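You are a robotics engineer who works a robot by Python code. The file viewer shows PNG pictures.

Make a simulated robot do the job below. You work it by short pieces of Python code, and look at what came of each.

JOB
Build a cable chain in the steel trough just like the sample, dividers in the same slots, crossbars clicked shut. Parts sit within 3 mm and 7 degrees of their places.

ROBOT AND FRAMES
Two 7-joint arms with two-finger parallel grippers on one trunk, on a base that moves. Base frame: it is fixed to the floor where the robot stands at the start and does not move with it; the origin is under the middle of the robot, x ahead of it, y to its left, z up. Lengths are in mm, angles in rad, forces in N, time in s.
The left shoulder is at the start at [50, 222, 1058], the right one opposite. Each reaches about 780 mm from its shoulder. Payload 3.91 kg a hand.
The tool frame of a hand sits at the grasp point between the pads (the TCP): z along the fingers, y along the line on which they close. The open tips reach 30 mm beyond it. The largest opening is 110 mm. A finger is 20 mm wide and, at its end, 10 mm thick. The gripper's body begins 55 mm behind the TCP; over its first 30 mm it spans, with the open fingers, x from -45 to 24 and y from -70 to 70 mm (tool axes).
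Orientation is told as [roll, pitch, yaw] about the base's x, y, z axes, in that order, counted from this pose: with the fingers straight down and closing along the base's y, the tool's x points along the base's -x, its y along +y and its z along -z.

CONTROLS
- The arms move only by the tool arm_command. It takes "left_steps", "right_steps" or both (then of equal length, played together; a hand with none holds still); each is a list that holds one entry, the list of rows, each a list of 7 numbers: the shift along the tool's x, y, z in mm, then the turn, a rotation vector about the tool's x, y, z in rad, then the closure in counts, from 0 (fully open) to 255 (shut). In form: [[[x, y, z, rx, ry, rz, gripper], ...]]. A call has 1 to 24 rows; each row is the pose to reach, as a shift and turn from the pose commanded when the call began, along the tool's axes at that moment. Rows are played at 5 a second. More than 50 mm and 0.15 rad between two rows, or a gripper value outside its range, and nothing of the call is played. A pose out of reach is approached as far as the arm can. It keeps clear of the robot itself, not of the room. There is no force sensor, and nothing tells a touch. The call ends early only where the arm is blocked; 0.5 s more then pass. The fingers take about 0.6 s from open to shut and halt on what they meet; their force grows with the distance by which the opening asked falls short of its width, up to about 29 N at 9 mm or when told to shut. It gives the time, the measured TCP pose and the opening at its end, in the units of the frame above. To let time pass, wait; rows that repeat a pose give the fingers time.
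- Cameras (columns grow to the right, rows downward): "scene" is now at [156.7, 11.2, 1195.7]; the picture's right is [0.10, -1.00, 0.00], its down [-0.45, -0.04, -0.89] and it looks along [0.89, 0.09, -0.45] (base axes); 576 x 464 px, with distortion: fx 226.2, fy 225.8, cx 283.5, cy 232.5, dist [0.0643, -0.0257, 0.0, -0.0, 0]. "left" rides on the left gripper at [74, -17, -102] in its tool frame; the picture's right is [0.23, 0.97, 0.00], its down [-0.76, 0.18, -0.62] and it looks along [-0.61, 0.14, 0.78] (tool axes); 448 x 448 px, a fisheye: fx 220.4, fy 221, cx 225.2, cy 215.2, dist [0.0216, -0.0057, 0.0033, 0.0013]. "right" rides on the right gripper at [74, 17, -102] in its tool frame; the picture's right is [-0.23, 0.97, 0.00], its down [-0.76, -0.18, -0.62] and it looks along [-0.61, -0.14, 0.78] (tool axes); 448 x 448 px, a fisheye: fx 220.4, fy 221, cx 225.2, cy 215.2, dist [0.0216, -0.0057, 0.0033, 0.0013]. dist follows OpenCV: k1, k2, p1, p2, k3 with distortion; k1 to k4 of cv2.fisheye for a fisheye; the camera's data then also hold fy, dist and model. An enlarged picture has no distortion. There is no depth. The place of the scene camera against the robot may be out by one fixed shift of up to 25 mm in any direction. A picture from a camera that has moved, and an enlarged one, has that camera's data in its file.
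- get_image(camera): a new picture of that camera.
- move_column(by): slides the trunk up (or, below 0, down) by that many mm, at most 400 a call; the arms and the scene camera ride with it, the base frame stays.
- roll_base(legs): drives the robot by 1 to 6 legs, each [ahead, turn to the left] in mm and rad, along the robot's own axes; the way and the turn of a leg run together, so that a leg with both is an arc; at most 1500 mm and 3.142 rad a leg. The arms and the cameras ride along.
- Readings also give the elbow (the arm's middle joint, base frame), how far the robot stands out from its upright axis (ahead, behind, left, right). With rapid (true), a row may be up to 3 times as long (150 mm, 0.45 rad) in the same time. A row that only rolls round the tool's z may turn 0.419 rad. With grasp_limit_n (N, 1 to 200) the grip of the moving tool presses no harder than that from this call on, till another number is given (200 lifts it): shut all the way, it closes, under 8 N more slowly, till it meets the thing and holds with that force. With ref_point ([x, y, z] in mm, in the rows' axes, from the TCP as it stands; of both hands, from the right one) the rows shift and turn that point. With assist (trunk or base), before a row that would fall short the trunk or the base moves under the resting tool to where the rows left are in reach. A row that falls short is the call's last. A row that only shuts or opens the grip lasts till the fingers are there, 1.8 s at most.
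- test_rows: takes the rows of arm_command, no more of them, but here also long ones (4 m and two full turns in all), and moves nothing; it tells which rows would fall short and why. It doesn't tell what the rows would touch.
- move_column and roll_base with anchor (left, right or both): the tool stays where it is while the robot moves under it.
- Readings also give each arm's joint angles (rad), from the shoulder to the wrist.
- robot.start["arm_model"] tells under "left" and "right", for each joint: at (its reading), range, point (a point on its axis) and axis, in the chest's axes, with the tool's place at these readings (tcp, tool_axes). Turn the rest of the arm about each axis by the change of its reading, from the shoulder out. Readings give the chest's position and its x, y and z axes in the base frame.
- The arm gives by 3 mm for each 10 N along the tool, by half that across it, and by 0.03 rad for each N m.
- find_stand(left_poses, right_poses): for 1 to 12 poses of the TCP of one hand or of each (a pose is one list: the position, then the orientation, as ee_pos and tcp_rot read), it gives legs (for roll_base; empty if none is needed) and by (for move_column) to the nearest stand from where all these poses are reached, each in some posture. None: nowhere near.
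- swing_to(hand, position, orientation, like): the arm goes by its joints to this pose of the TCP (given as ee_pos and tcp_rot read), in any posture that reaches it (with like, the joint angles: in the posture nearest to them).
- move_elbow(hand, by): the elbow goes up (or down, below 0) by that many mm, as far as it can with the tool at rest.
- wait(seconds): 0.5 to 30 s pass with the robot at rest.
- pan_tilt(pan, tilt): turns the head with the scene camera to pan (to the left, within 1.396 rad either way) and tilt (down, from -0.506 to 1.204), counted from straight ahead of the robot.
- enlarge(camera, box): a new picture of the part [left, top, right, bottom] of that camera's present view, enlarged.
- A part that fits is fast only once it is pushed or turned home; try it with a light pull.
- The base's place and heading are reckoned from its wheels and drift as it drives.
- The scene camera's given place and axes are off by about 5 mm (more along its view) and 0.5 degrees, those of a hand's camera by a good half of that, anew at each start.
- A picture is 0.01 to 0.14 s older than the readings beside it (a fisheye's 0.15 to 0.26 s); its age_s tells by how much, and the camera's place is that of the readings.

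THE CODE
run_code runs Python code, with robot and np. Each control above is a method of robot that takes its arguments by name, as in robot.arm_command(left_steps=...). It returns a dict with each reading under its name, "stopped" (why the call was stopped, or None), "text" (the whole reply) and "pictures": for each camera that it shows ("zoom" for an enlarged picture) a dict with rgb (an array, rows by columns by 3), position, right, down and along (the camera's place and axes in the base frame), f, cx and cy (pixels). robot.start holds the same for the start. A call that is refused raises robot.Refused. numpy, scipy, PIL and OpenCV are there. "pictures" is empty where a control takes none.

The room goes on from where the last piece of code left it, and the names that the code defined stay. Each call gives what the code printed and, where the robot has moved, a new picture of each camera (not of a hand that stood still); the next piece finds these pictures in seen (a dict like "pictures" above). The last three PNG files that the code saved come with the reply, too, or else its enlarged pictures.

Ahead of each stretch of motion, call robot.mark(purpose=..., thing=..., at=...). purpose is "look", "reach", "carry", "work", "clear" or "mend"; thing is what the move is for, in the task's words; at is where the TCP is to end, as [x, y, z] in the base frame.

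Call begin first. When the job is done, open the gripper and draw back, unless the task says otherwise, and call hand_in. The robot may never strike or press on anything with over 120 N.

Request:
begin()

```text
The code runs in /workdir/runs/start0.
time: 0.0
left_ee_pos: [381.9, 130.5, 1154.2]
left_tcp_rot: [0.001, -0.001, -0.001]
left_finger_gap: 109.9
left_joint angles: [2.182, 0.543, -1.426, 1.541, -1.014, 2.011, -1.974]
left_elbow: [265.7, 362.4, 1213.0]
right_ee_pos: [379.9, -136.2, 1132.5]
right_tcp_rot: [0.0, 0.001, 0.001]
right_finger_gap: 110.2
right_joint angles: [2.093, 0.583, -1.36, 1.627, -1.061, 2.011, -1.934]
right_elbow: [272.2, -369.5, 1191.1]
trunk travel left (down, up): [-300.0, 182.0]
robot x, y, heading: [-0.8, -0.3, -0.003]
stands out: [427.0, 293.0, 425.0, 436.0]
chest position: [0.1, -0.3, 1058.2]
chest axes: [[1.0, 0.0, 0.0], [0.0, 1.0, 0.0], [0.0, 0.0, 1.0]]
head pan, tilt: [0.096, 0.464]
at 0 s; pictures: scene, right, left
```

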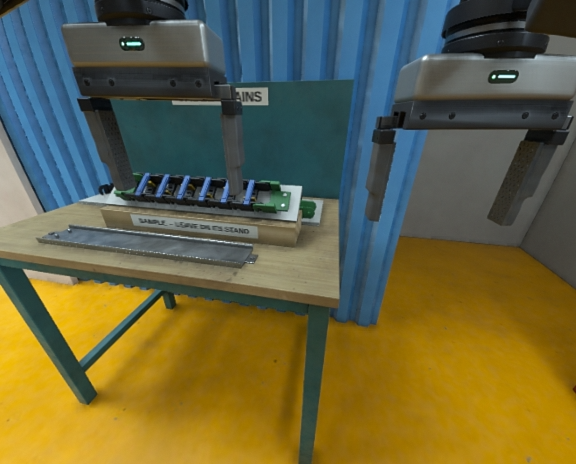

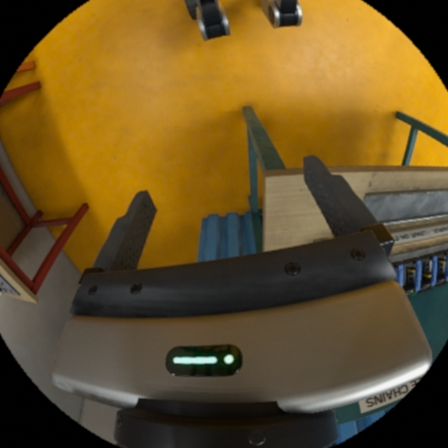

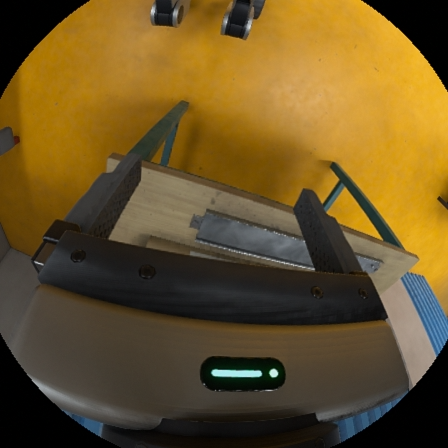

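```python
print(robot.start.keys())
for k,v in robot.start.items():
    if k not in ('pictures','text'): print(k,v)
for k,v in robot.start['pictures'].items():
    print(k,{a:b for a,b in v.items() if a!='rgb'})
r=robot.enlarge(camera='scene',box=[80,150,330,290])
print(r['text'])
```

```text
dict_keys(['stopped', 'text', 'time', 'left_ee_pos', 'left_tcp_rot', 'left_finger_gap', 'left_joint angles', 'left_elbow', 'right_ee_pos', 'right_tcp_rot', 'right_finger_gap', 'right_joint angles', 'right_elbow', 'trunk travel left (down, up)', 'robot x, y, heading', 'stands out', 'chest position', 'chest axes', 'head pan, tilt', 'pictures', 'arm_model'])
stopped None
time 0.0
left_ee_pos [381.9, 130.5, 1154.2]
left_tcp_rot [0.001, -0.001, -0.001]
left_finger_gap 109.9
left_joint angles [2.182, 0.543, -1.426, 1.541, -1.014, 2.011, -1.974]
left_elbow [265.7, 362.4, 1213.0]
right_ee_pos [379.9, -136.2, 1132.5]
right_tcp_rot [0.0, 0.001, 0.001]
right_finger_gap 110.2
right_joint angles [2.093, 0.583, -1.36, 1.627, -1.061, 2.011, -1.934]
right_elbow [272.2, -369.5, 1191.1]
trunk travel left (down, up) [-300.0, 182.0]
robot x, y, heading [-0.8, -0.3, -0.003]
stands out [427.0, 293.0, 425.0, 436.0]
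chest position [0.1, -0.3, 1058.2]
chest axes [[1.0, 0.0, 0.0], [0.0, 1.0, 0.0], [0.0, 0.0, 1.0]]
head pan, tilt [0.096, 0.464]
arm_model {'left': {'at': [2.18166, 0.54227, -1.42558, 1.54182, -1.01473, 2.00992, -1.97449], 'range': [[-1.15192, 2.96706], [-0.40143, 2.56563], [-2.56563, 2.56563], [0.03491, 2.51327], [-2.86234, 2.86234], [-2.00713, 2.00713], [-3.00197, 3.00197]], 'point': [[50.0, 157.8, 0.0], [50.0, 222.2, 0.0], [112.6, 268.3, 43.9], [265.5, 358.9, 154.5], [312.1, 293.0, 203.3], [381.7, 130.0, 286.6], [381.8, 130.0, 231.6]], 'axis': [[0.0, -1.0, 0.0], [-0.5736, 0.0, 0.8191], [-0.7016, -0.516, -0.4913], [0.6288, -0.124, -0.7676], [-0.3554, 0.8322, -0.4255], [0.9193, 0.3935, 0.0018], [-0.0018, -0.0003, 1.0]], 'slides': [False, False, False, False, False, False, False], 'tcp': [382.0, 130.0, 96.6], 'tool_axes': [[-1.0, -0.0007, -0.0018], [-0.0007, 1.0, 0.0003], [0.0018, 0.0003, -1.0]]}, 'right': {'at': [2.093, 0.58224, -1.36048, 1.62665, -1.06151, 2.00992, -1.93295], 'range': [[-1.15192, 2.96706], [-0.40143, 2.56563], [-2.56563, 2.56563], [0.03491, 2.51327], [-2.86234, 2.86234], [-2.00713, 2.00713], [-3.00197, 3.00197]], 'point': [[50.0, -157.8, 0.0], [50.0, -222.2, 0.0], [114.6, -271.3, 37.2], [272.7, -369.5, 133.0], [317.1, -301.6, 181.0], [380.0, -135.9, 264.3], [380.0, -135.9, 209.3]], 'axis': [[0.0, -1.0, 0.0], [0.4988, 0.0, -0.8667], [0.7239, -0.5499, 0.4166], [-0.5873, -0.1744, 0.7903], [0.321, 0.8462, 0.4253], [-0.9351, 0.3545, 0.0003], [-0.0003, 0.0002, -1.0]], 'slides': [False, False, False, False, False, False, False], 'tcp': [379.9, -135.9, 74.3], 'tool_axes': [[-1.0, 0.0002, 0.0003], [0.0002, 1.0, 0.0002], [-0.0003, 0.0002, -1.0]]}}
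scene {'position': array([ 156.7,   11.2, 1195.7]), 'right': array([ 0.0956, -0.9954,  0.    ]), 'down': array([-0.4463, -0.0429, -0.8939]), 'along': array([ 0.8898,  0.0854, -0.4484]), 'f': 226.2, 'cx': 283.5, 'cy': 232.5, 'fy': 225.8, 'dist': array([ 0.0643, -0.0257,  0.    , -0.    ,  0.    ]), 'model': 'radial', 'age_s': 0.031}
right {'position': array([ 307.8, -119.7, 1235.1]), 'right': array([2.271e-01, 9.739e-01, 3.000e-04]), 'down': array([ 0.7621, -0.1778,  0.6225]), 'along': array([ 0.6063, -0.1411, -0.7826]), 'f': 220.4, 'cx': 225.2, 'cy': 215.2, 'fy': 221.0, 'dist': array([ 0.0216, -0.0057,  0.0033,  0.0013]), 'model': 'fisheye', 'age_s': 0.239}
left {'position': array([ 308.9,  111.6, 1255.6]), 'right': array([-2.270e-01,  9.739e-01, -3.000e-04]), 'down': array([0.7611, 0.1775, 0.6238]), 'along': array([ 0.6076,  0.1414, -0.7815]), 'f': 220.4, 'cx': 225.2, 'cy': 215.2, 'fy': 221.0, 'dist': array([ 0.0216, -0.0057,  0.0033,  0.0013]), 'model': 'fisheye', 'age_s': 0.166}
2.37 times; it has an f, cx and cy of its own
at 0 s; pictures: 002_zoom.png
```

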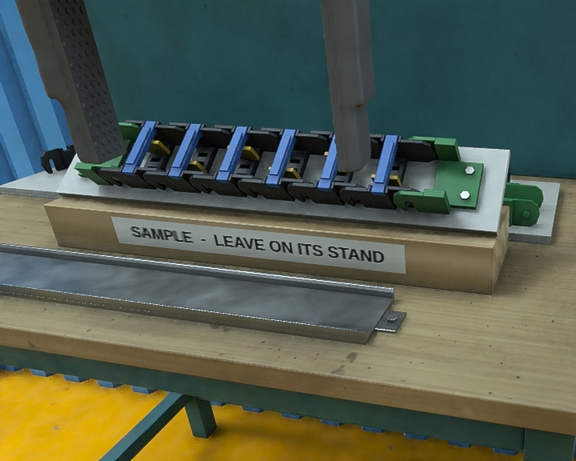

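```python
r=robot.enlarge(camera='scene',box=[100,160,220,230])
r=robot.enlarge(camera='scene',box=[210,160,330,230])
r=robot.enlarge(camera='right',box=[0,150,150,330])
```

```text
at 0 s; pictures: 003_zoom.png, 004_zoom.png, 005_zoom.png
```

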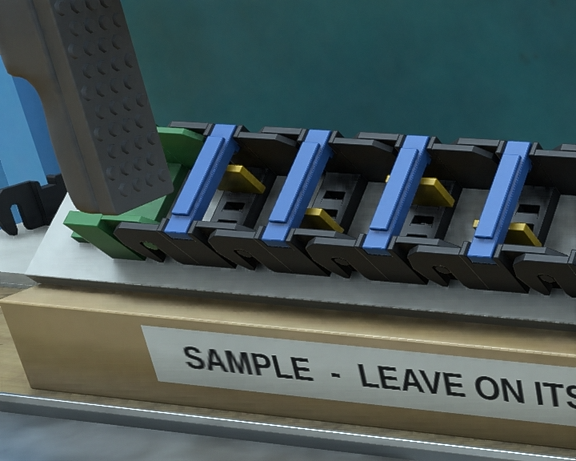

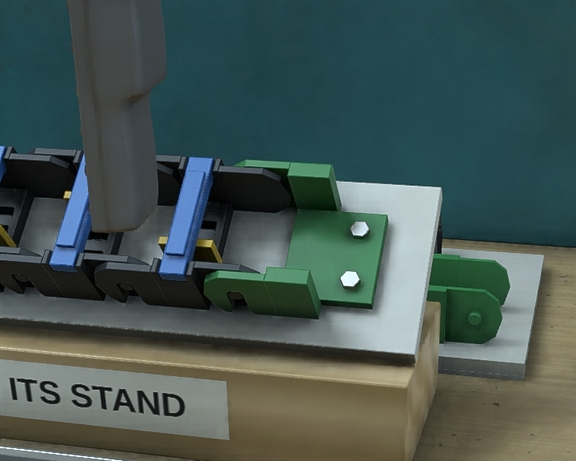

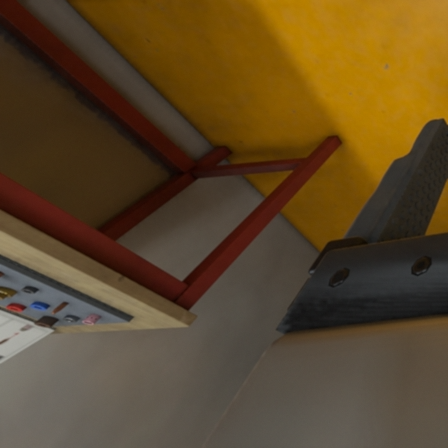

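```python
robot.mark(purpose='look',thing='the room and the parts',at=[380,-136,1132])
r=robot.pan_tilt(pan=-1.2,tilt=0.45)
print(r['text'])
```

```text
time: 1.9
left_ee_pos: [381.9, 130.5, 1154.2]
left_tcp_rot: [0.001, -0.001, -0.001]
left_finger_gap: 109.9
left_joint angles: [2.182, 0.543, -1.426, 1.541, -1.014, 2.011, -1.974]
left_elbow: [265.7, 362.4, 1213.0]
right_ee_pos: [379.9, -136.1, 1132.5]
right_tcp_rot: [0.0, 0.001, 0.001]
right_finger_gap: 110.2
right_joint angles: [2.093, 0.583, -1.36, 1.627, -1.061, 2.011, -1.934]
right_elbow: [272.2, -369.5, 1191.1]
trunk travel left (down, up): [-300.0, 182.0]
robot x, y, heading: [-0.8, -0.3, -0.003]
stands out: [427.0, 293.0, 425.0, 436.0]
chest position: [0.1, -0.3, 1058.2]
chest axes: [[1.0, 0.0, 0.0], [0.0, 1.0, 0.0], [0.0, 0.0, 1.0]]
head pan, tilt: [-1.203, 0.45]
at 2 s; pictures: scene
```

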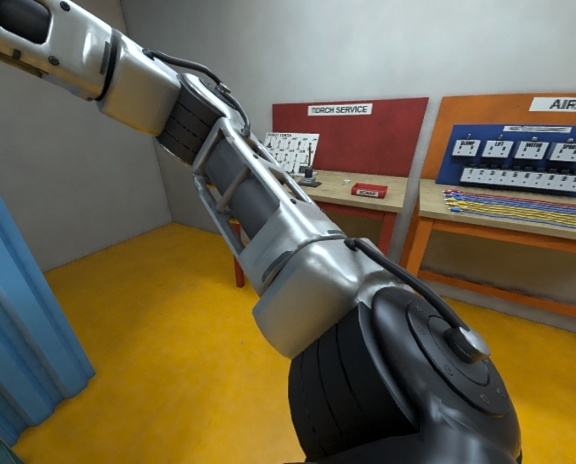

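```python
import cv2, pickle, os
from PIL import Image, ImageDraw
from scipy.spatial.transform import Rotation as Rot
np.set_printoptions(precision=2,suppress=True,linewidth=150)
def camR(p): return np.stack([p['right'],p['down'],p['along']],1)
def ray(p,u,v):
    f=p['f'];fy=p.get('fy',f)
    K=np.array([[f,0,p['cx']],[0,fy,p['cy']],[0,0,1.]])
    pt=np.array([[[u,v]]],float)
    m=p.get('model')
    d=p.get('dist')
    if m=='fisheye':
        x=(u-p['cx'])/f;y=(v-p['cy'])/fy;td=np.hypot(x,y);t=td
        for i in range(20):
            t=td/(1+d[0]*t**2+d[1]*t**4+d[2]*t**6+d[3]*t**8)
        c=np.array([np.sin(t)*x/max(td,1e-9),np.sin(t)*y/max(td,1e-9),np.cos(t)])
    elif d is not None and np.any(np.array(d)!=0):
        q=cv2.undistortPointsIter(pt,K,np.array(d,float),None,None,(3,50,1e-9))[0,0]; c=np.array([q[0],q[1],1])
    else:
        c=np.array([(u-p['cx'])/f,(v-p['cy'])/fy,1])
    w=camR(p)@c
    return np.array(p['position'],float),w/np.linalg.norm(w)
def proj(p,X):
    X=np.atleast_2d(np.array(X,float))
    c=(X-p['position'])@camR(p)
    f=p['f'];fy=p.get('fy',f);d=p.get('dist');m=p.get('model')
    if m=='fisheye':
        r=np.hypot(c[:,0],c[:,1]);t=np.arctan2(r,c[:,2]);td=t*(1+d[0]*t**2+d[1]*t**4+d[2]*t**6+d[3]*t**8)
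        x=td*c[:,0]/np.maximum(r,1e-9);y=td*c[:,1]/np.maximum(r,1e-9)
    else:
        x=c[:,0]/c[:,2];y=c[:,1]/c[:,2]
        if d is not None and np.any(np.array(d)!=0):
            r2=x*x+y*y;s=1+d[0]*r2+d[1]*r2**2+d[4]*r2**3;x=x*s;y=y*s
    return np.stack([x*f+p['cx'],y*fy+p['cy']],1)
def onz(p,u,v,z):
    o,d=ray(p,u,v);return o+d*(z-o[2])/d[2]
def tri(obs):
    A=np.zeros((3,3));b=np.zeros(3);R=[]
    for p,u,v in obs:
        o,d=ray(p,u,v);M=np.eye(3)-np.outer(d,d);A+=M;b+=M@o;R.append((o,M))
    X=np.linalg.solve(A,b)
    return X,[round(float(np.linalg.norm(M@(X-o))),1) for o,M in R]
S0=robot.start['pictures']
print(tri([(S0['scene'],339,299),(S0['right'],265,175),(S0['left'],108,159)]))
print(tri([(S0['scene'],253,257),(S0['left'],196,221)]))
for uv in [(339,299),(338,199),(0,252),(0,228),(253,257),(38,240),(324,203)]:
    print(uv,onz(S0['scene'],*uv,850))
```

```text
(array([520.75, -81.72, 864.69]), [13.9, 9.0, 6.3])
(array([609.13, 123.46, 901.64]), [5.4, 5.4])
(339, 299) [538.16 -71.27 850.  ]
(338, 199) [1225.83 -149.31  850.  ]
(0, 252) [644.4 859.4 850. ]
(0, 228) [ 784.41 1042.69  850.  ]
(253, 257) [682.09 147.35 850.  ]
(38, 240) [718.95 825.33 850.  ]
(324, 203) [1161.59  -79.07  850.  ]
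at 2 s; pictures: none, as the robot has not moved
```

```python
robot.mark(purpose='look',thing='the sample and the trough',at=[380,-136,1132])
r=robot.pan_tilt(pan=0.6,tilt=0.5)
P1=r['pictures']['scene']
z1=robot.enlarge(camera='left',box=[90,130,250,290])['pictures']['zoom']
z2=robot.enlarge(camera='right',box=[240,120,448,328])['pictures']['zoom']
z3=robot.enlarge(camera='left',box=[290,180,448,338])['pictures']['zoom']
```

```text
Traceback (most recent call last):
  File "code5", line 4, in <module>
    P1=r['pictures']['scene']
       ~~~~~~~~~~~~~^^^^^^^^^
KeyError: 'scene'
at 4 s; pictures: scene
```

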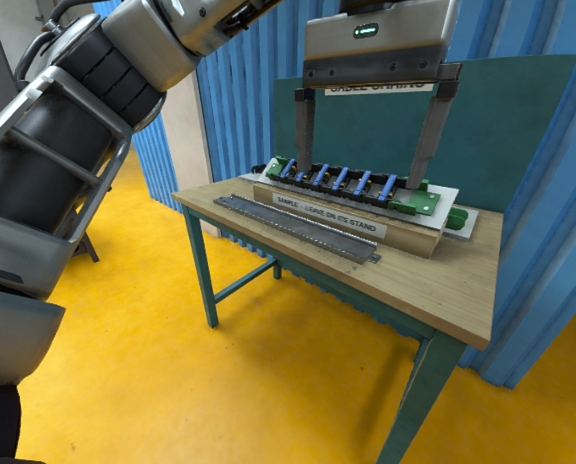

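```python
P1=seen['scene']
z1=robot.enlarge(camera='left',box=[90,130,250,290])['pictures']['zoom']
z2=robot.enlarge(camera='right',box=[240,120,448,328])['pictures']['zoom']
z3=robot.enlarge(camera='left',box=[290,180,448,338])['pictures']['zoom']
```

```text
at 4 s; pictures: 010_zoom.png, 011_zoom.png, 012_zoom.png
```

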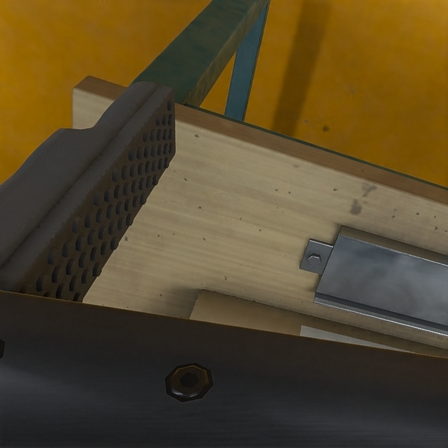

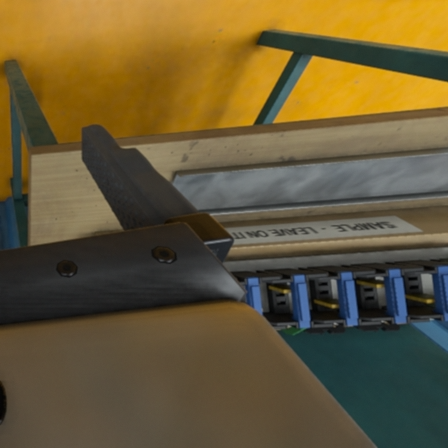

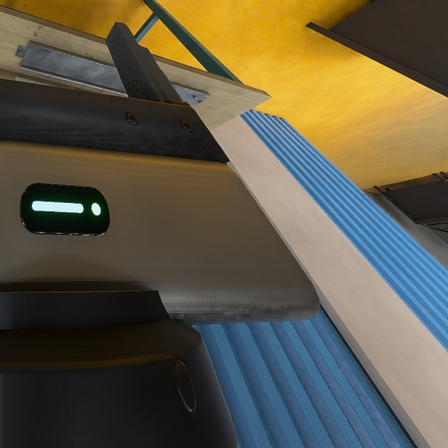

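```python
print(tri([(P1,490,338),(z1,73,88),(z2,31,154)]))
print(tri([(z1,73,88),(z2,31,154)]))
print(tri([(P1,376,257),(z1,314,259)]))
print(tri([(P1,171,194),(z3,266,99)]))
for z in (860,880,900):
  print(z)
  for n,uv in dict(fr=(490,338),fl=(171,194),br=(503,213),bolt=(376,257),trl=(219,199),trayR=(471,238),trayR2=(479,211),trayL=(240,177),standR=(431,258)).items():
    print(n,onz(P1,*uv,z))
```

```text
(array([522.44, -81.79, 864.33]), [15.8, 8.0, 8.3])
(array([520.24, -89.88, 864.1 ]), [0.0, 0.0])
(array([630.89, 128.06, 884.14]), [9.3, 9.3])
(array([ 717.34, 1112.99,  813.99]), [12.6, 12.6])
860
fr [531.98 -68.38 860.  ]
fl [ 652.11 1012.26  860.  ]
br [1188.16 -143.48  860.  ]
bolt [663.41 141.86 860.  ]
trl [728.46 796.19 860.  ]
trayR [912.77 -51.01 860.  ]
trayR2 [1165.18  -77.33  860.  ]
trayL [1032.95  968.98  860.  ]
standR [736.    30.08 860.  ]
880
fr [508.09 -60.31 880.  ]
fl [620.98 955.17 880.  ]
br [1124.71 -130.88  880.  ]
bolt [631.6  137.25 880.  ]
trl [692.73 752.13 880.  ]
trayR [865.93 -43.99 880.  ]
trayR2 [1103.11  -68.72  880.  ]
trayL [978.86 914.5  880.  ]
standR [699.82  32.21 880.  ]
900
fr [484.21 -52.24 900.  ]
fl [589.86 898.08 900.  ]
br [1061.26 -118.29  900.  ]
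bolt [599.8  132.64 900.  ]
trl [657.   708.07 900.  ]
trayR [819.09 -36.97 900.  ]
trayR2 [1041.05  -60.12  900.  ]
trayL [924.78 860.02 900.  ]
standR [663.64  34.34 900.  ]
at 4 s; pictures: none, as the robot has not moved
```

```python
for uv in [(166,22),(238,33)]:
    print(onz(S0['left'],*uv,30))
for uv in [(215,35),(287,23)]:
    print(onz(S0['right'],*uv,30))
print(tri([(S0['left'],166,22),(S0['right'],215,35)]),tri([(S0['left'],238,33),(S0['right'],287,23)]))
def sim(legs,x=0,y=0,h=0):
    for a,t in legs:
        if abs(t)<1e-6: x+=a*np.cos(h);y+=a*np.sin(h)
        else:
            R=a/t;x+=R*(np.sin(h+t)-np.sin(h));y-=R*(np.cos(h+t)-np.cos(h));h+=t
    return x,y,h
# table centre line from left-hand camera
print(onz(z1,314,259,870),onz(z3,203,97,870), onz(z3,266,99,864), onz(z1,73,88,864))
print(sim([[60,1.35],[370,0],[110,-1.46]]))
z=robot.enlarge(camera='left',box=[130,0,290,100])
```

```text
[ 128.75 -234.55   30.  ]
[125.24 133.65  30.  ]
[ 138.81 -131.09   30.  ]
[135.25 233.57  30.  ]
(array([ 188.23, -127.42,  409.12]), [3.7, 3.7]) (array([183.64, 126.99, 394.42]), [3.7, 3.7])
[647.69 119.68 870.  ] [703.8  747.21 870.  ] [670.16 977.23 864.  ] [520.28 -89.93 864.  ]
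(np.float64(206.18232833766467), np.float64(454.11505575147135), -0.10999999999999988)
at 4 s; pictures: 013_zoom.png
```

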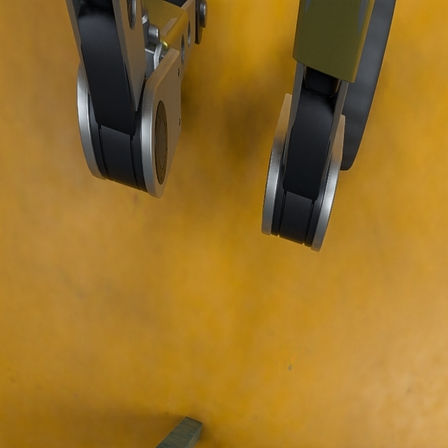

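```python
legs=[[60,1.35],[385,0],[140,-1.465]]
print(sim(legs))
robot.mark(purpose='reach',thing='the steel trough and the chain parts',at=[620,570,1154])
r=robot.roll_base(legs=legs)
print(r['text'])
r=robot.pan_tilt(pan=0.0,tilt=0.55)
```

```text
(np.float64(231.89179871921908), np.float64(484.3672647664611), -0.11499999999999999)
time: 13.4
left_ee_pos: [619.3, 560.6, 1154.3]
left_tcp_rot: [0.0, -0.001, -0.117]
left_finger_gap: 109.9
left_joint angles: [2.182, 0.543, -1.424, 1.541, -1.016, 2.011, -1.974]
left_elbow: [527.9, 801.9, 1212.7]
right_ee_pos: [586.2, 296.7, 1131.8]
right_tcp_rot: [-0.001, -0.001, -0.118]
right_finger_gap: 110.2
right_joint angles: [2.091, 0.583, -1.358, 1.627, -1.063, 2.011, -1.932]
right_elbow: [452.8, 78.3, 1190.2]
trunk travel left (down, up): [-300.0, 182.0]
robot x, y, heading: [223.5, 477.6, -0.116]
stands out: [427.0, 293.0, 425.0, 436.0]
chest position: [224.1, 477.5, 1057.8]
chest axes: [[0.9931, -0.1173, 0.0001], [0.1173, 0.9931, -0.0002], [-0.0001, 0.0002, 1.0]]
head pan, tilt: [0.599, 0.499]
at 15 s; pictures: scene, right, left
```

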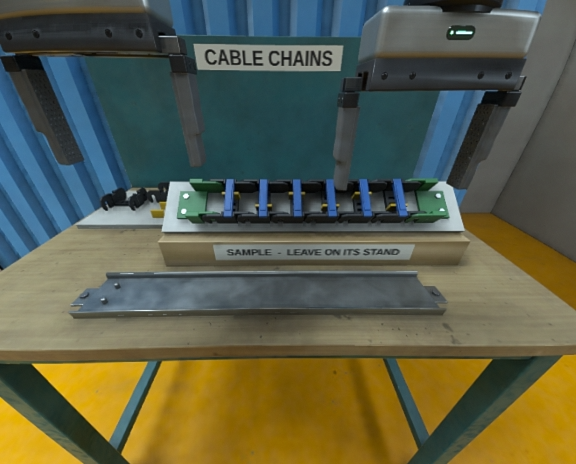

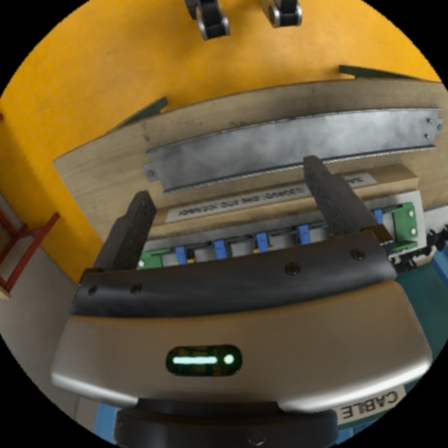

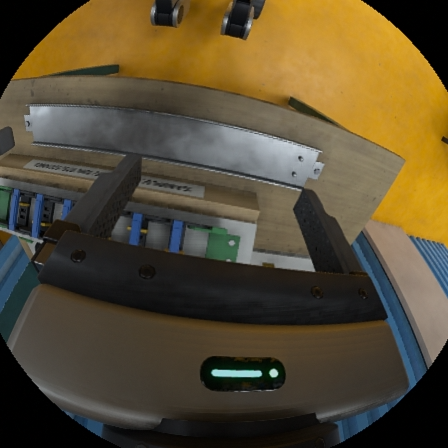

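```python
A=dict(seen)
def zoom(cam,box):
    return robot.enlarge(camera=cam,box=[int(round(b)) for b in box])['pictures']['zoom']
za1=zoom('scene',[165,160,275,248])
za2=zoom('scene',[255,160,365,248])
za3=zoom('scene',[355,160,465,248])
```

```text
at 15 s; pictures: 017_zoom.png, 018_zoom.png, 019_zoom.png
```

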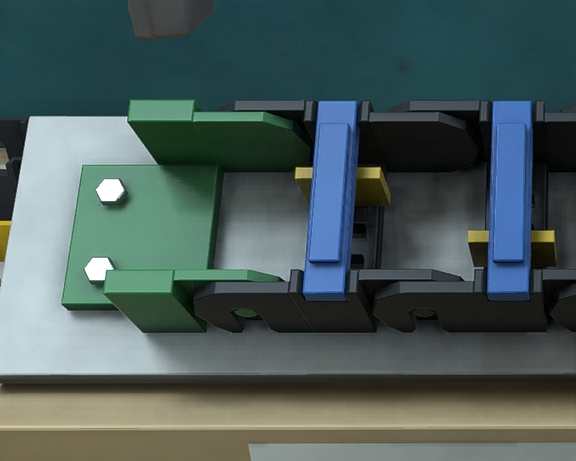

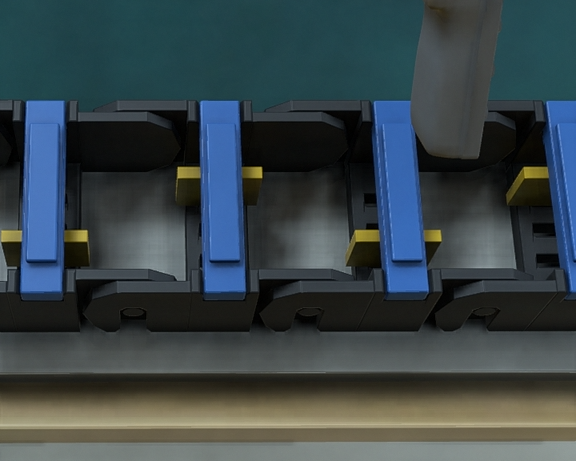

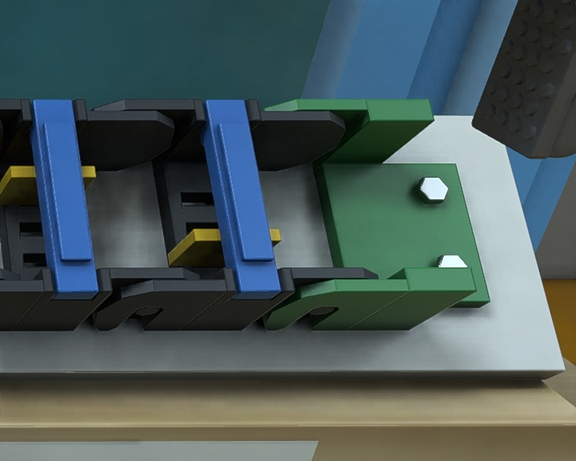

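```python
za4=zoom('scene',[60,250,160,330])
za5=zoom('scene',[370,250,470,330])
za6=zoom('scene',[75,165,175,245])
```

```text
at 15 s; pictures: 020_zoom.png, 021_zoom.png, 022_zoom.png
```

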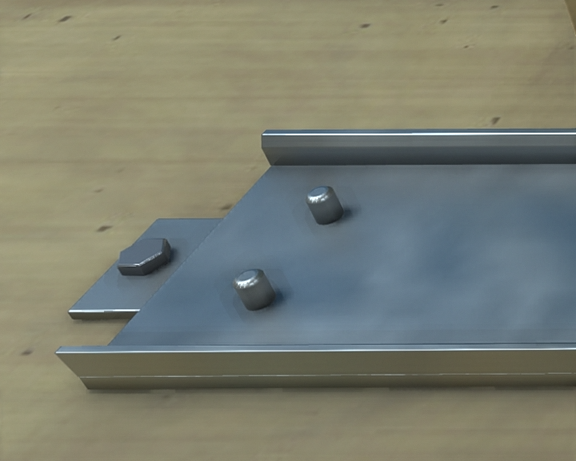

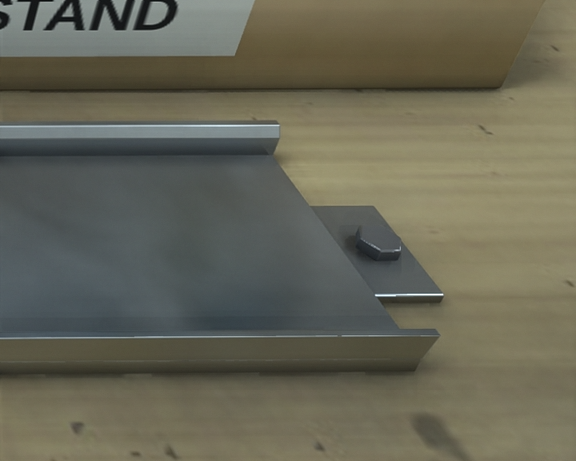

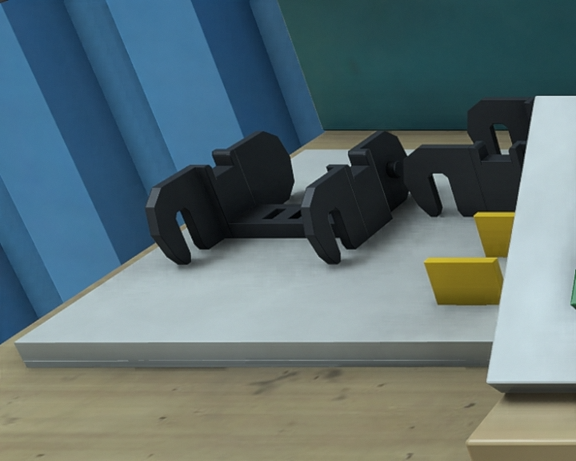

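```python
zb1=zoom('left',[270,130,340,200])
zb2=zoom('right',[125,135,195,205])
zb3=zoom('right',[395,95,448,148])
```

```text
at 15 s; pictures: 023_zoom.png, 024_zoom.png, 025_zoom.png
```

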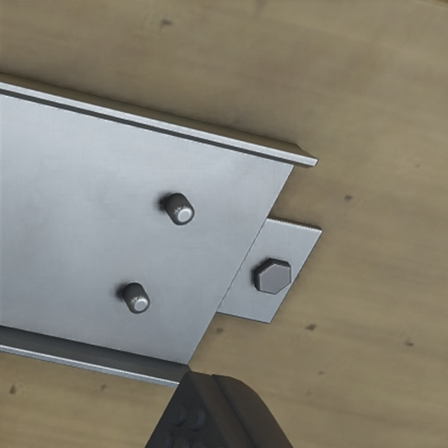

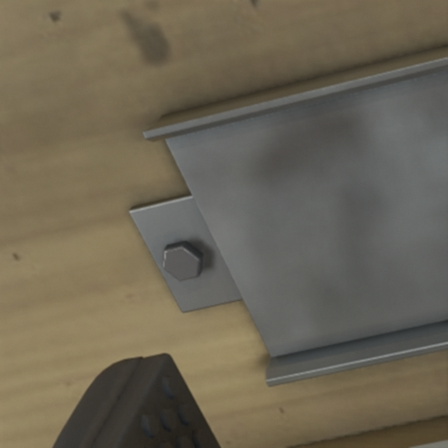

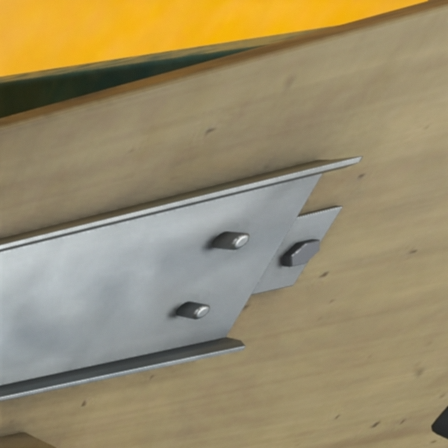

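```python
zb4=zoom('left',[5,95,65,155])
zb5=zoom('left',[160,195,260,295])
zb6=zoom('left',[0,165,90,255])
```

```text
at 15 s; pictures: 026_zoom.png, 027_zoom.png, 028_zoom.png
```

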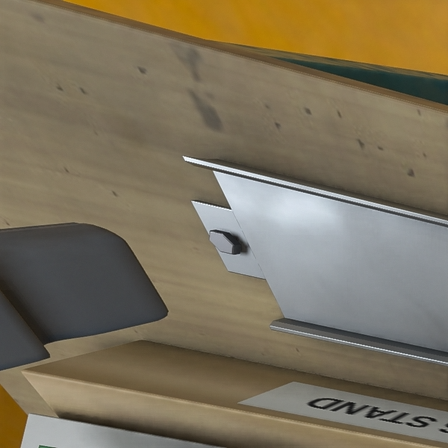

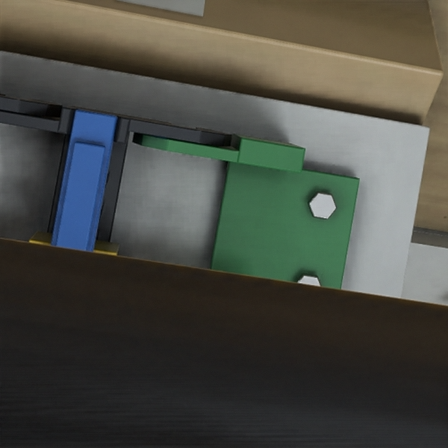

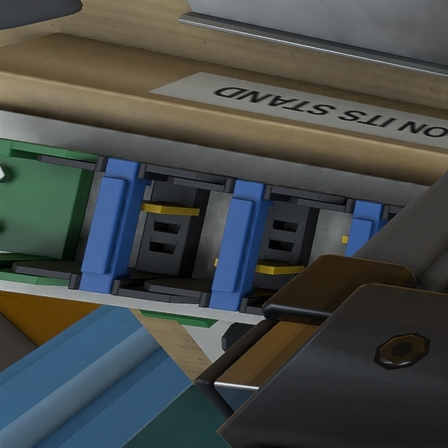

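```python
pts={
'boltL':[(zb1,274,277),(zb3,305,253),(za4,144,252)],
'studN':[(zb1,183,215),(zb3,241,240),(za4,250,276)],
'studF':[(zb1,141,303),(zb3,201,311),(za4,321,192)],
'tabLN':[(zb1,322,229),(zb3,341,207),(za4,69,311)],
'tabLF':[(zb1,270,322),(zb3,293,286),(za4,157,219)],
'flLN':[(zb1,189,365),(zb3,227,337),(za4,271,166)],
'boltR':[(zb4,221,241),(zb2,180,263),(za5,380,240)],
'tabRN':[(zb4,192,201),(zb2,130,210),(za5,443,295)],
'tabRF':[(zb4,228,271),(zb2,183,311),(za5,374,207)],
'flRF':[(zb4,286,319),(zb2,272,356),(za5,274,154)],
}
rb=robot.start
def loc(X,pose=(223.5,477.6,-0.1173)):
    c,s=np.cos(pose[2]),np.sin(pose[2]);d=np.array(X)-[pose[0],pose[1],0]
    return np.array([c*d[0]+s*d[1],-s*d[0]+c*d[1],d[2]])
A_=np.zeros((3,3));b_=np.zeros(3)
for k,o in pts.items():
    X,e=tri(o[:2]);X3,e3=tri(o)
    oo,d=ray(*o[2]);M=np.eye(3)-np.outer(d,d);A_+=M;b_+=M@(X-oo)
    print(k,loc(X),e,loc(X3),e3)
print(np.linalg.solve(A_,b_))
```

```text
boltL [458.06 343.19 866.13] [0.5, 0.5] [455.98 345.21 870.44] [4.1, 5.0, 8.9]
studN [439.93 294.69 874.02] [0.1, 0.1] [437.78 296.51 879.13] [3.9, 5.3, 9.1]
studF [476.67 295.9  872.42] [0.3, 0.3] [474.11 297.59 878.  ] [4.0, 5.6, 9.4]
tabLN [438.58 354.07 860.64] [0.8, 0.8] [436.38 355.53 865.73] [4.0, 5.3, 9.1]
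tabLF [478.35 354.53 860.91] [0.7, 0.7] [476.29 357.36 864.63] [4.5, 5.2, 9.5]
flLN [501.87 330.96 863.31] [0.2, 0.2] [500.02 334.51 866.26] [4.7, 5.0, 9.5]
boltR [ 455.79 -303.13  876.16] [1.5, 1.5] [ 455.14 -291.83  879.42] [5.8, 9.0, 14.3]
tabRN [ 436.96 -313.05  871.3 ] [1.1, 1.1] [ 436.66 -301.94  874.66] [5.6, 8.6, 13.7]
tabRF [ 474.98 -312.23  872.52] [0.8, 0.8] [ 474.2  -301.5   875.21] [5.6, 8.5, 13.9]
flRF [ 498.94 -289.53  873.16] [0.4, 0.4] [ 497.58 -278.91  876.61] [5.2, 8.4, 13.5]
[ -7.8  -21.06   2.7 ]
at 15 s; pictures: none, as the robot has not moved
```

```python
robot.mark(purpose='look',thing='the chain parts on the tray',at=[718,549,1330])
r=robot.move_column(by=175)
print(r['stopped'],r['chest position'],r['stands out'])
r=robot.roll_base(legs=[[100,0]])
print(r['text'])
```

```text
None [224.4, 476.7, 1232.6] [427.0, 293.0, 425.0, 437.0]
time: 19.2
left_ee_pos: [715.3, 550.0, 1329.2]
left_tcp_rot: [0.0, -0.001, -0.117]
left_finger_gap: 109.9
left_joint angles: [2.182, 0.541, -1.422, 1.539, -1.016, 2.012, -1.974]
left_elbow: [626.0, 790.8, 1386.3]
right_ee_pos: [682.2, 286.7, 1307.4]
right_tcp_rot: [-0.001, -0.001, -0.12]
right_finger_gap: 110.2
right_joint angles: [2.094, 0.583, -1.361, 1.627, -1.061, 2.011, -1.934]
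right_elbow: [546.5, 68.0, 1367.4]
trunk travel left (down, up): [-475.0, 8.0]
robot x, y, heading: [320.8, 467.5, -0.117]
stands out: [426.0, 293.0, 425.0, 436.0]
chest position: [320.8, 465.1, 1233.2]
chest axes: [[0.993, -0.1178, 0.0004], [0.1178, 0.993, 0.0], [-0.0004, 0.0, 1.0]]
head pan, tilt: [-0.002, 0.548]
at 19 s; pictures: scene, right, left
```

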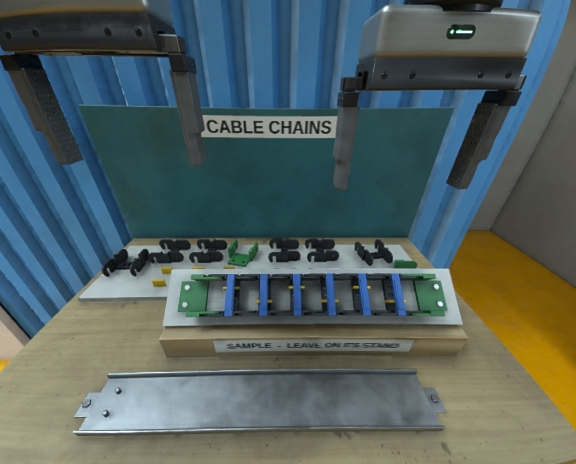

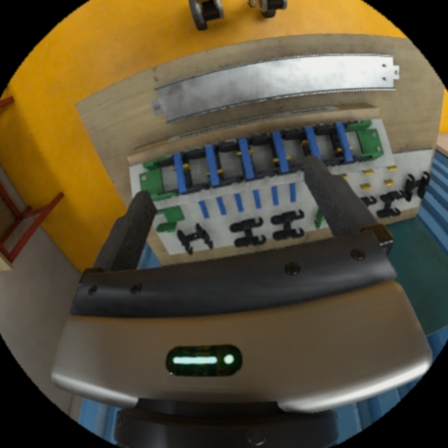

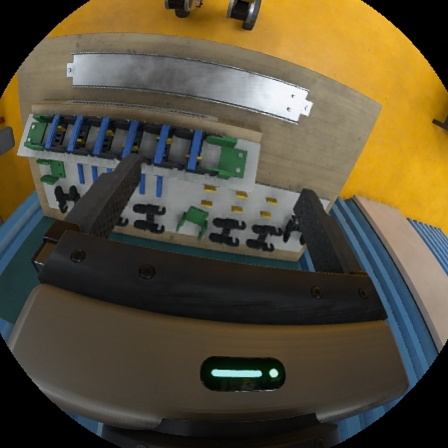

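```python
B=dict(seen)
zc1=zoom('left',[235,180,315,260])
zc2=zoom('left',[175,175,255,255])
zc3=zoom('left',[120,160,200,240])
```

```text
at 19 s; pictures: 032_zoom.png, 033_zoom.png, 034_zoom.png
```

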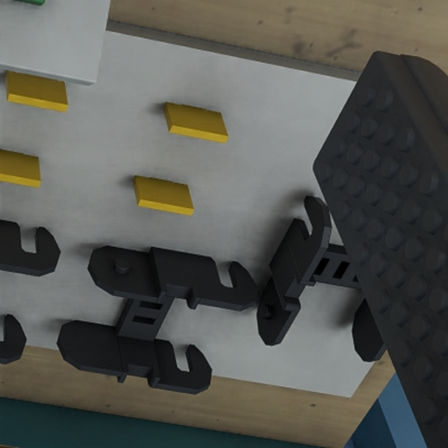

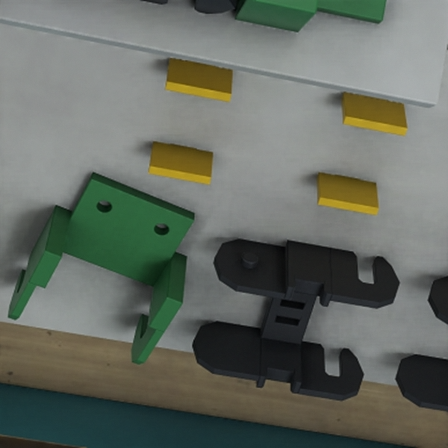

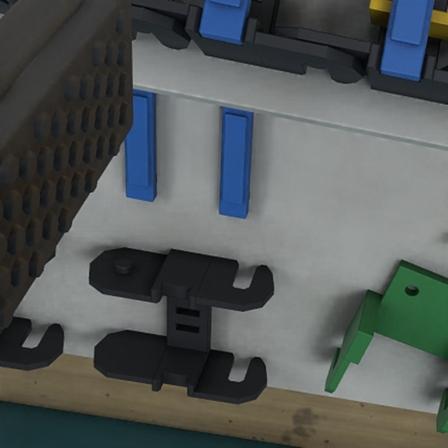

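```python
zc4=zoom('right',[145,185,225,265])
zc5=zoom('right',[190,175,270,255])
zc6=zoom('right',[245,170,325,250])
```

```text
at 19 s; pictures: 035_zoom.png, 036_zoom.png, 037_zoom.png
```

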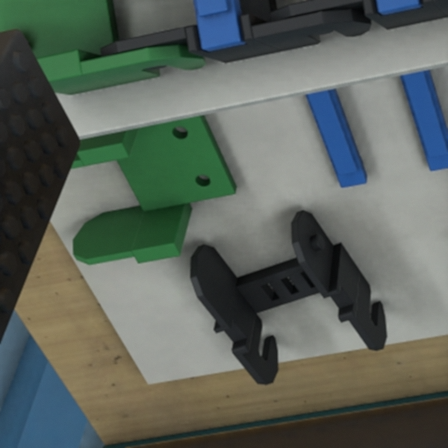

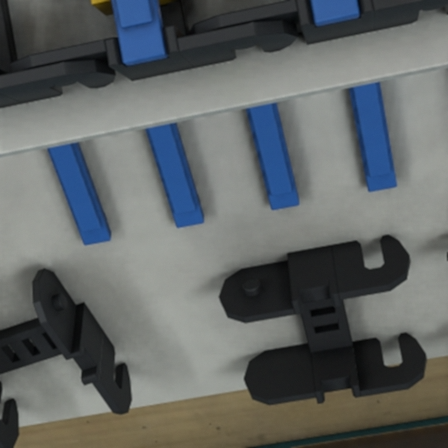

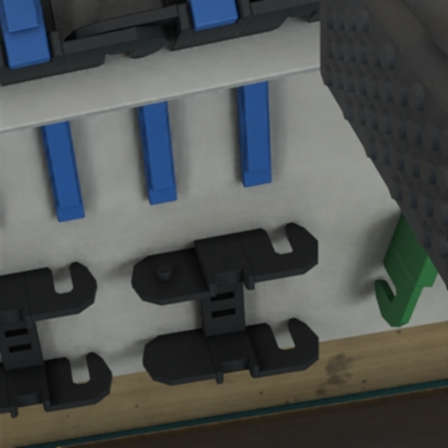

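```python
zc7=zoom('scene',[95,220,205,308])
zc8=zoom('scene',[185,220,295,308])
zc9=zoom('scene',[320,220,430,308])
```

```text
at 19 s; pictures: 038_zoom.png, 039_zoom.png, 040_zoom.png
```

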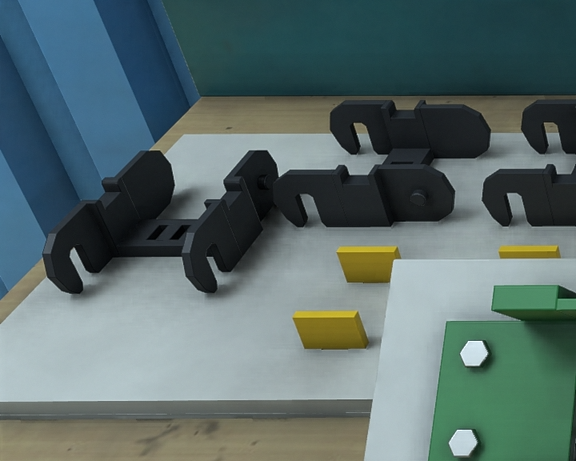

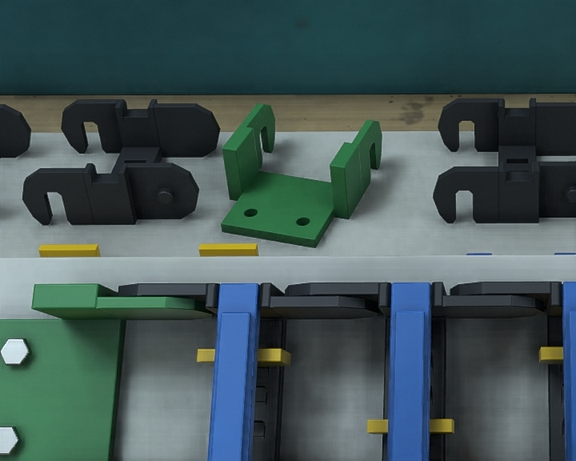

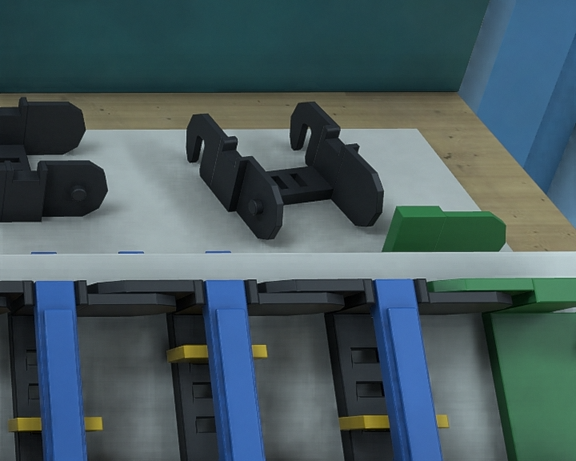

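```python
zd1=zoom('scene',[172,257,278,342])
zd2=zoom('scene',[252,257,358,342])
zd3=zoom('scene',[345,257,451,342])
```

```text
at 19 s; pictures: 041_zoom.png, 042_zoom.png, 043_zoom.png
```

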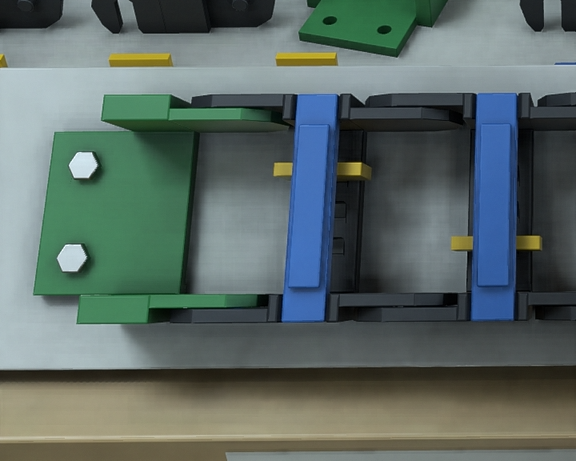

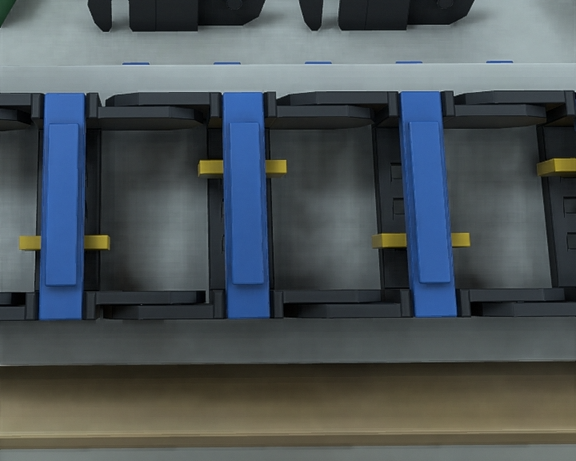

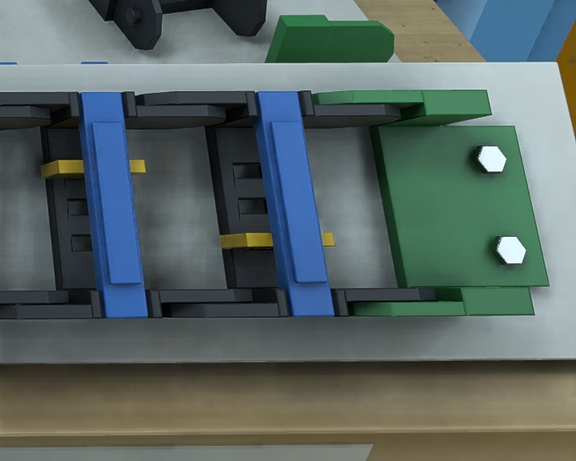

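```python
def zat(cam,uv,size=75):
    W,H=(576,464) if cam=='scene' else (448,448)
    w=size*W/448 if cam=='scene' else size; h=w*H/W
    l=np.clip(uv[0]-w/2,0,W-w);t=np.clip(uv[1]-h/2,0,H-h)
    return zoom(cam,[l,t,l+w,t+h])
ze1=zat('left',(298,106))
ze2=zat('right',(388,73))
ze3=zat('scene',(105,403),85)
print({a:b for a,b in ze1.items() if a!='rgb'})
print({a:b for a,b in ze3.items() if a!='rgb'})
print({a:b for a,b in B['scene'].items() if a!='rgb'})
```

```text
{'position': array([ 641.4,  541.1, 1431.1]), 'right': array([-0.11,  0.99,  0.  ]), 'down': array([0.78, 0.09, 0.63]), 'along': array([ 0.62,  0.07, -0.78]), 'f': 852.1, 'cx': -123.5, 'cy': 734.2, 'age_s': 0.176}
{'position': array([ 473.8,  446.7, 1360.8]), 'right': array([-0.12, -0.99,  0.  ]), 'down': array([-0.52,  0.06, -0.85]), 'along': array([ 0.85, -0.1 , -0.52]), 'f': 1204.0, 'cx': 1206.6, 'cy': -648.7, 'age_s': 0.042}
{'position': array([ 473.8,  446.7, 1360.8]), 'right': array([-0.12, -0.99,  0.  ]), 'down': array([-0.52,  0.06, -0.85]), 'along': array([ 0.85, -0.1 , -0.52]), 'f': 226.2, 'cx': 283.5, 'cy': 232.5, 'fy': 225.8, 'dist': array([ 0.06, -0.03,  0.  , -0.  ,  0.  ]), 'model': 'radial', 'age_s': 0.042}
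at 19 s; pictures: 044_zoom.png, 045_zoom.png, 046_zoom.png
```

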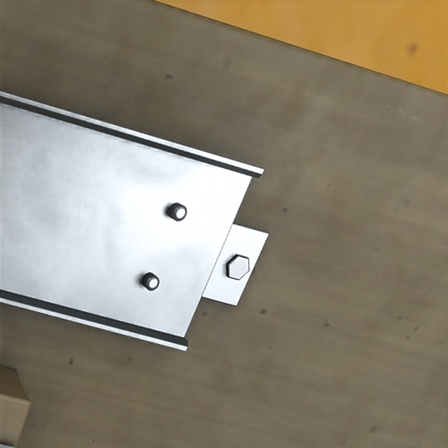

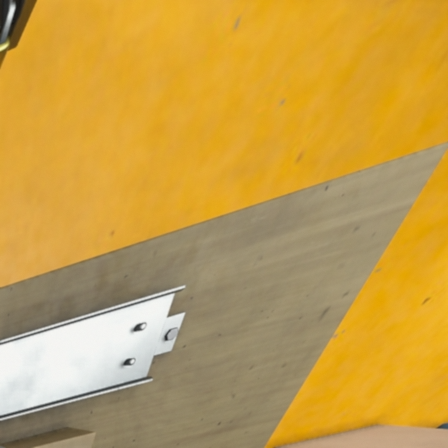

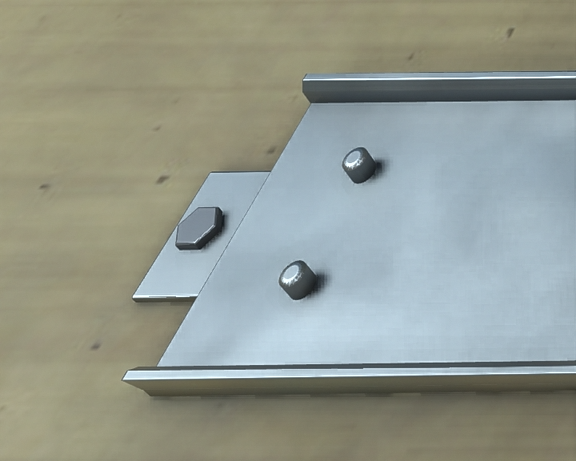

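```python
ze4=zat('left',(72,75))
ze5=zat('right',(162,108))
ze6=zat('scene',(425,400),85)
```

```text
at 19 s; pictures: 047_zoom.png, 048_zoom.png, 049_zoom.png
```

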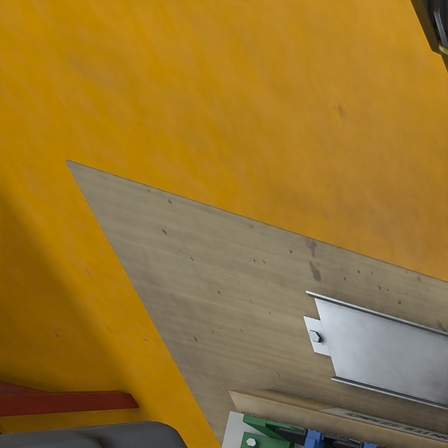

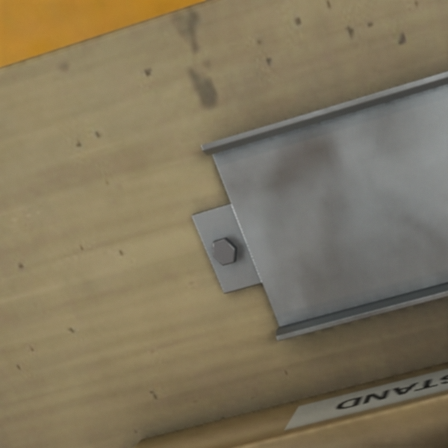

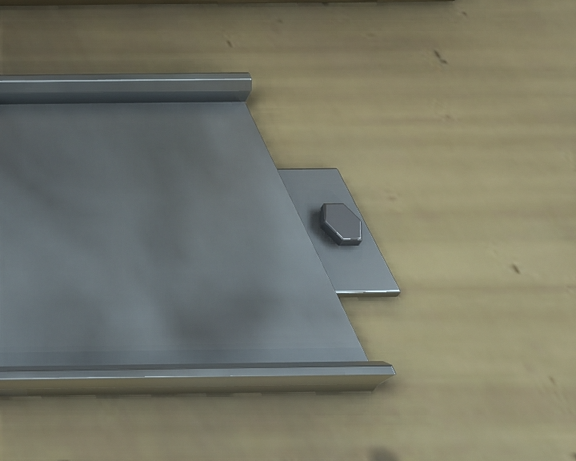

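```python
ze7=zat('left',(220,155))
ze8=zat('right',(358,145))
ze9=zat('left',(50,140))
```

```text
at 19 s; pictures: 050_zoom.png, 051_zoom.png, 052_zoom.png
```

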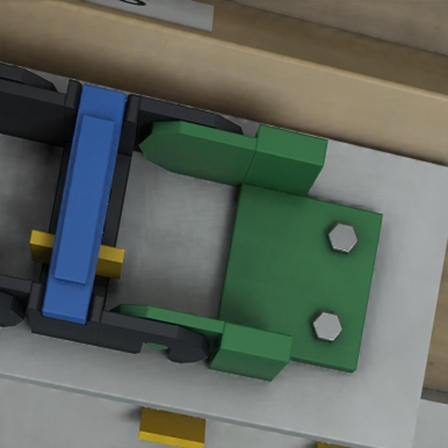

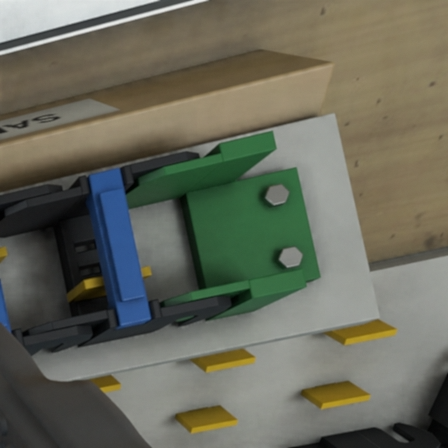

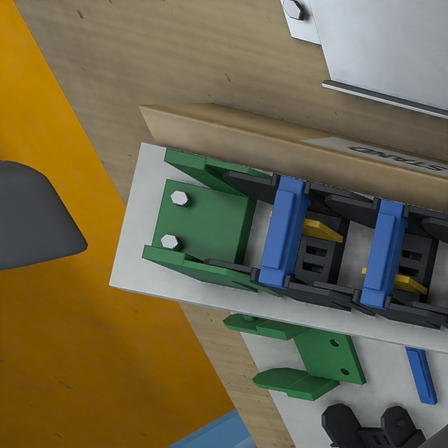

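```python
ze10=zat('right',(162,178))
ze11=zat('right',(395,190))
ze12=zat('left',(55,185))
```

```text
at 19 s; pictures: 053_zoom.png, 054_zoom.png, 055_zoom.png
```

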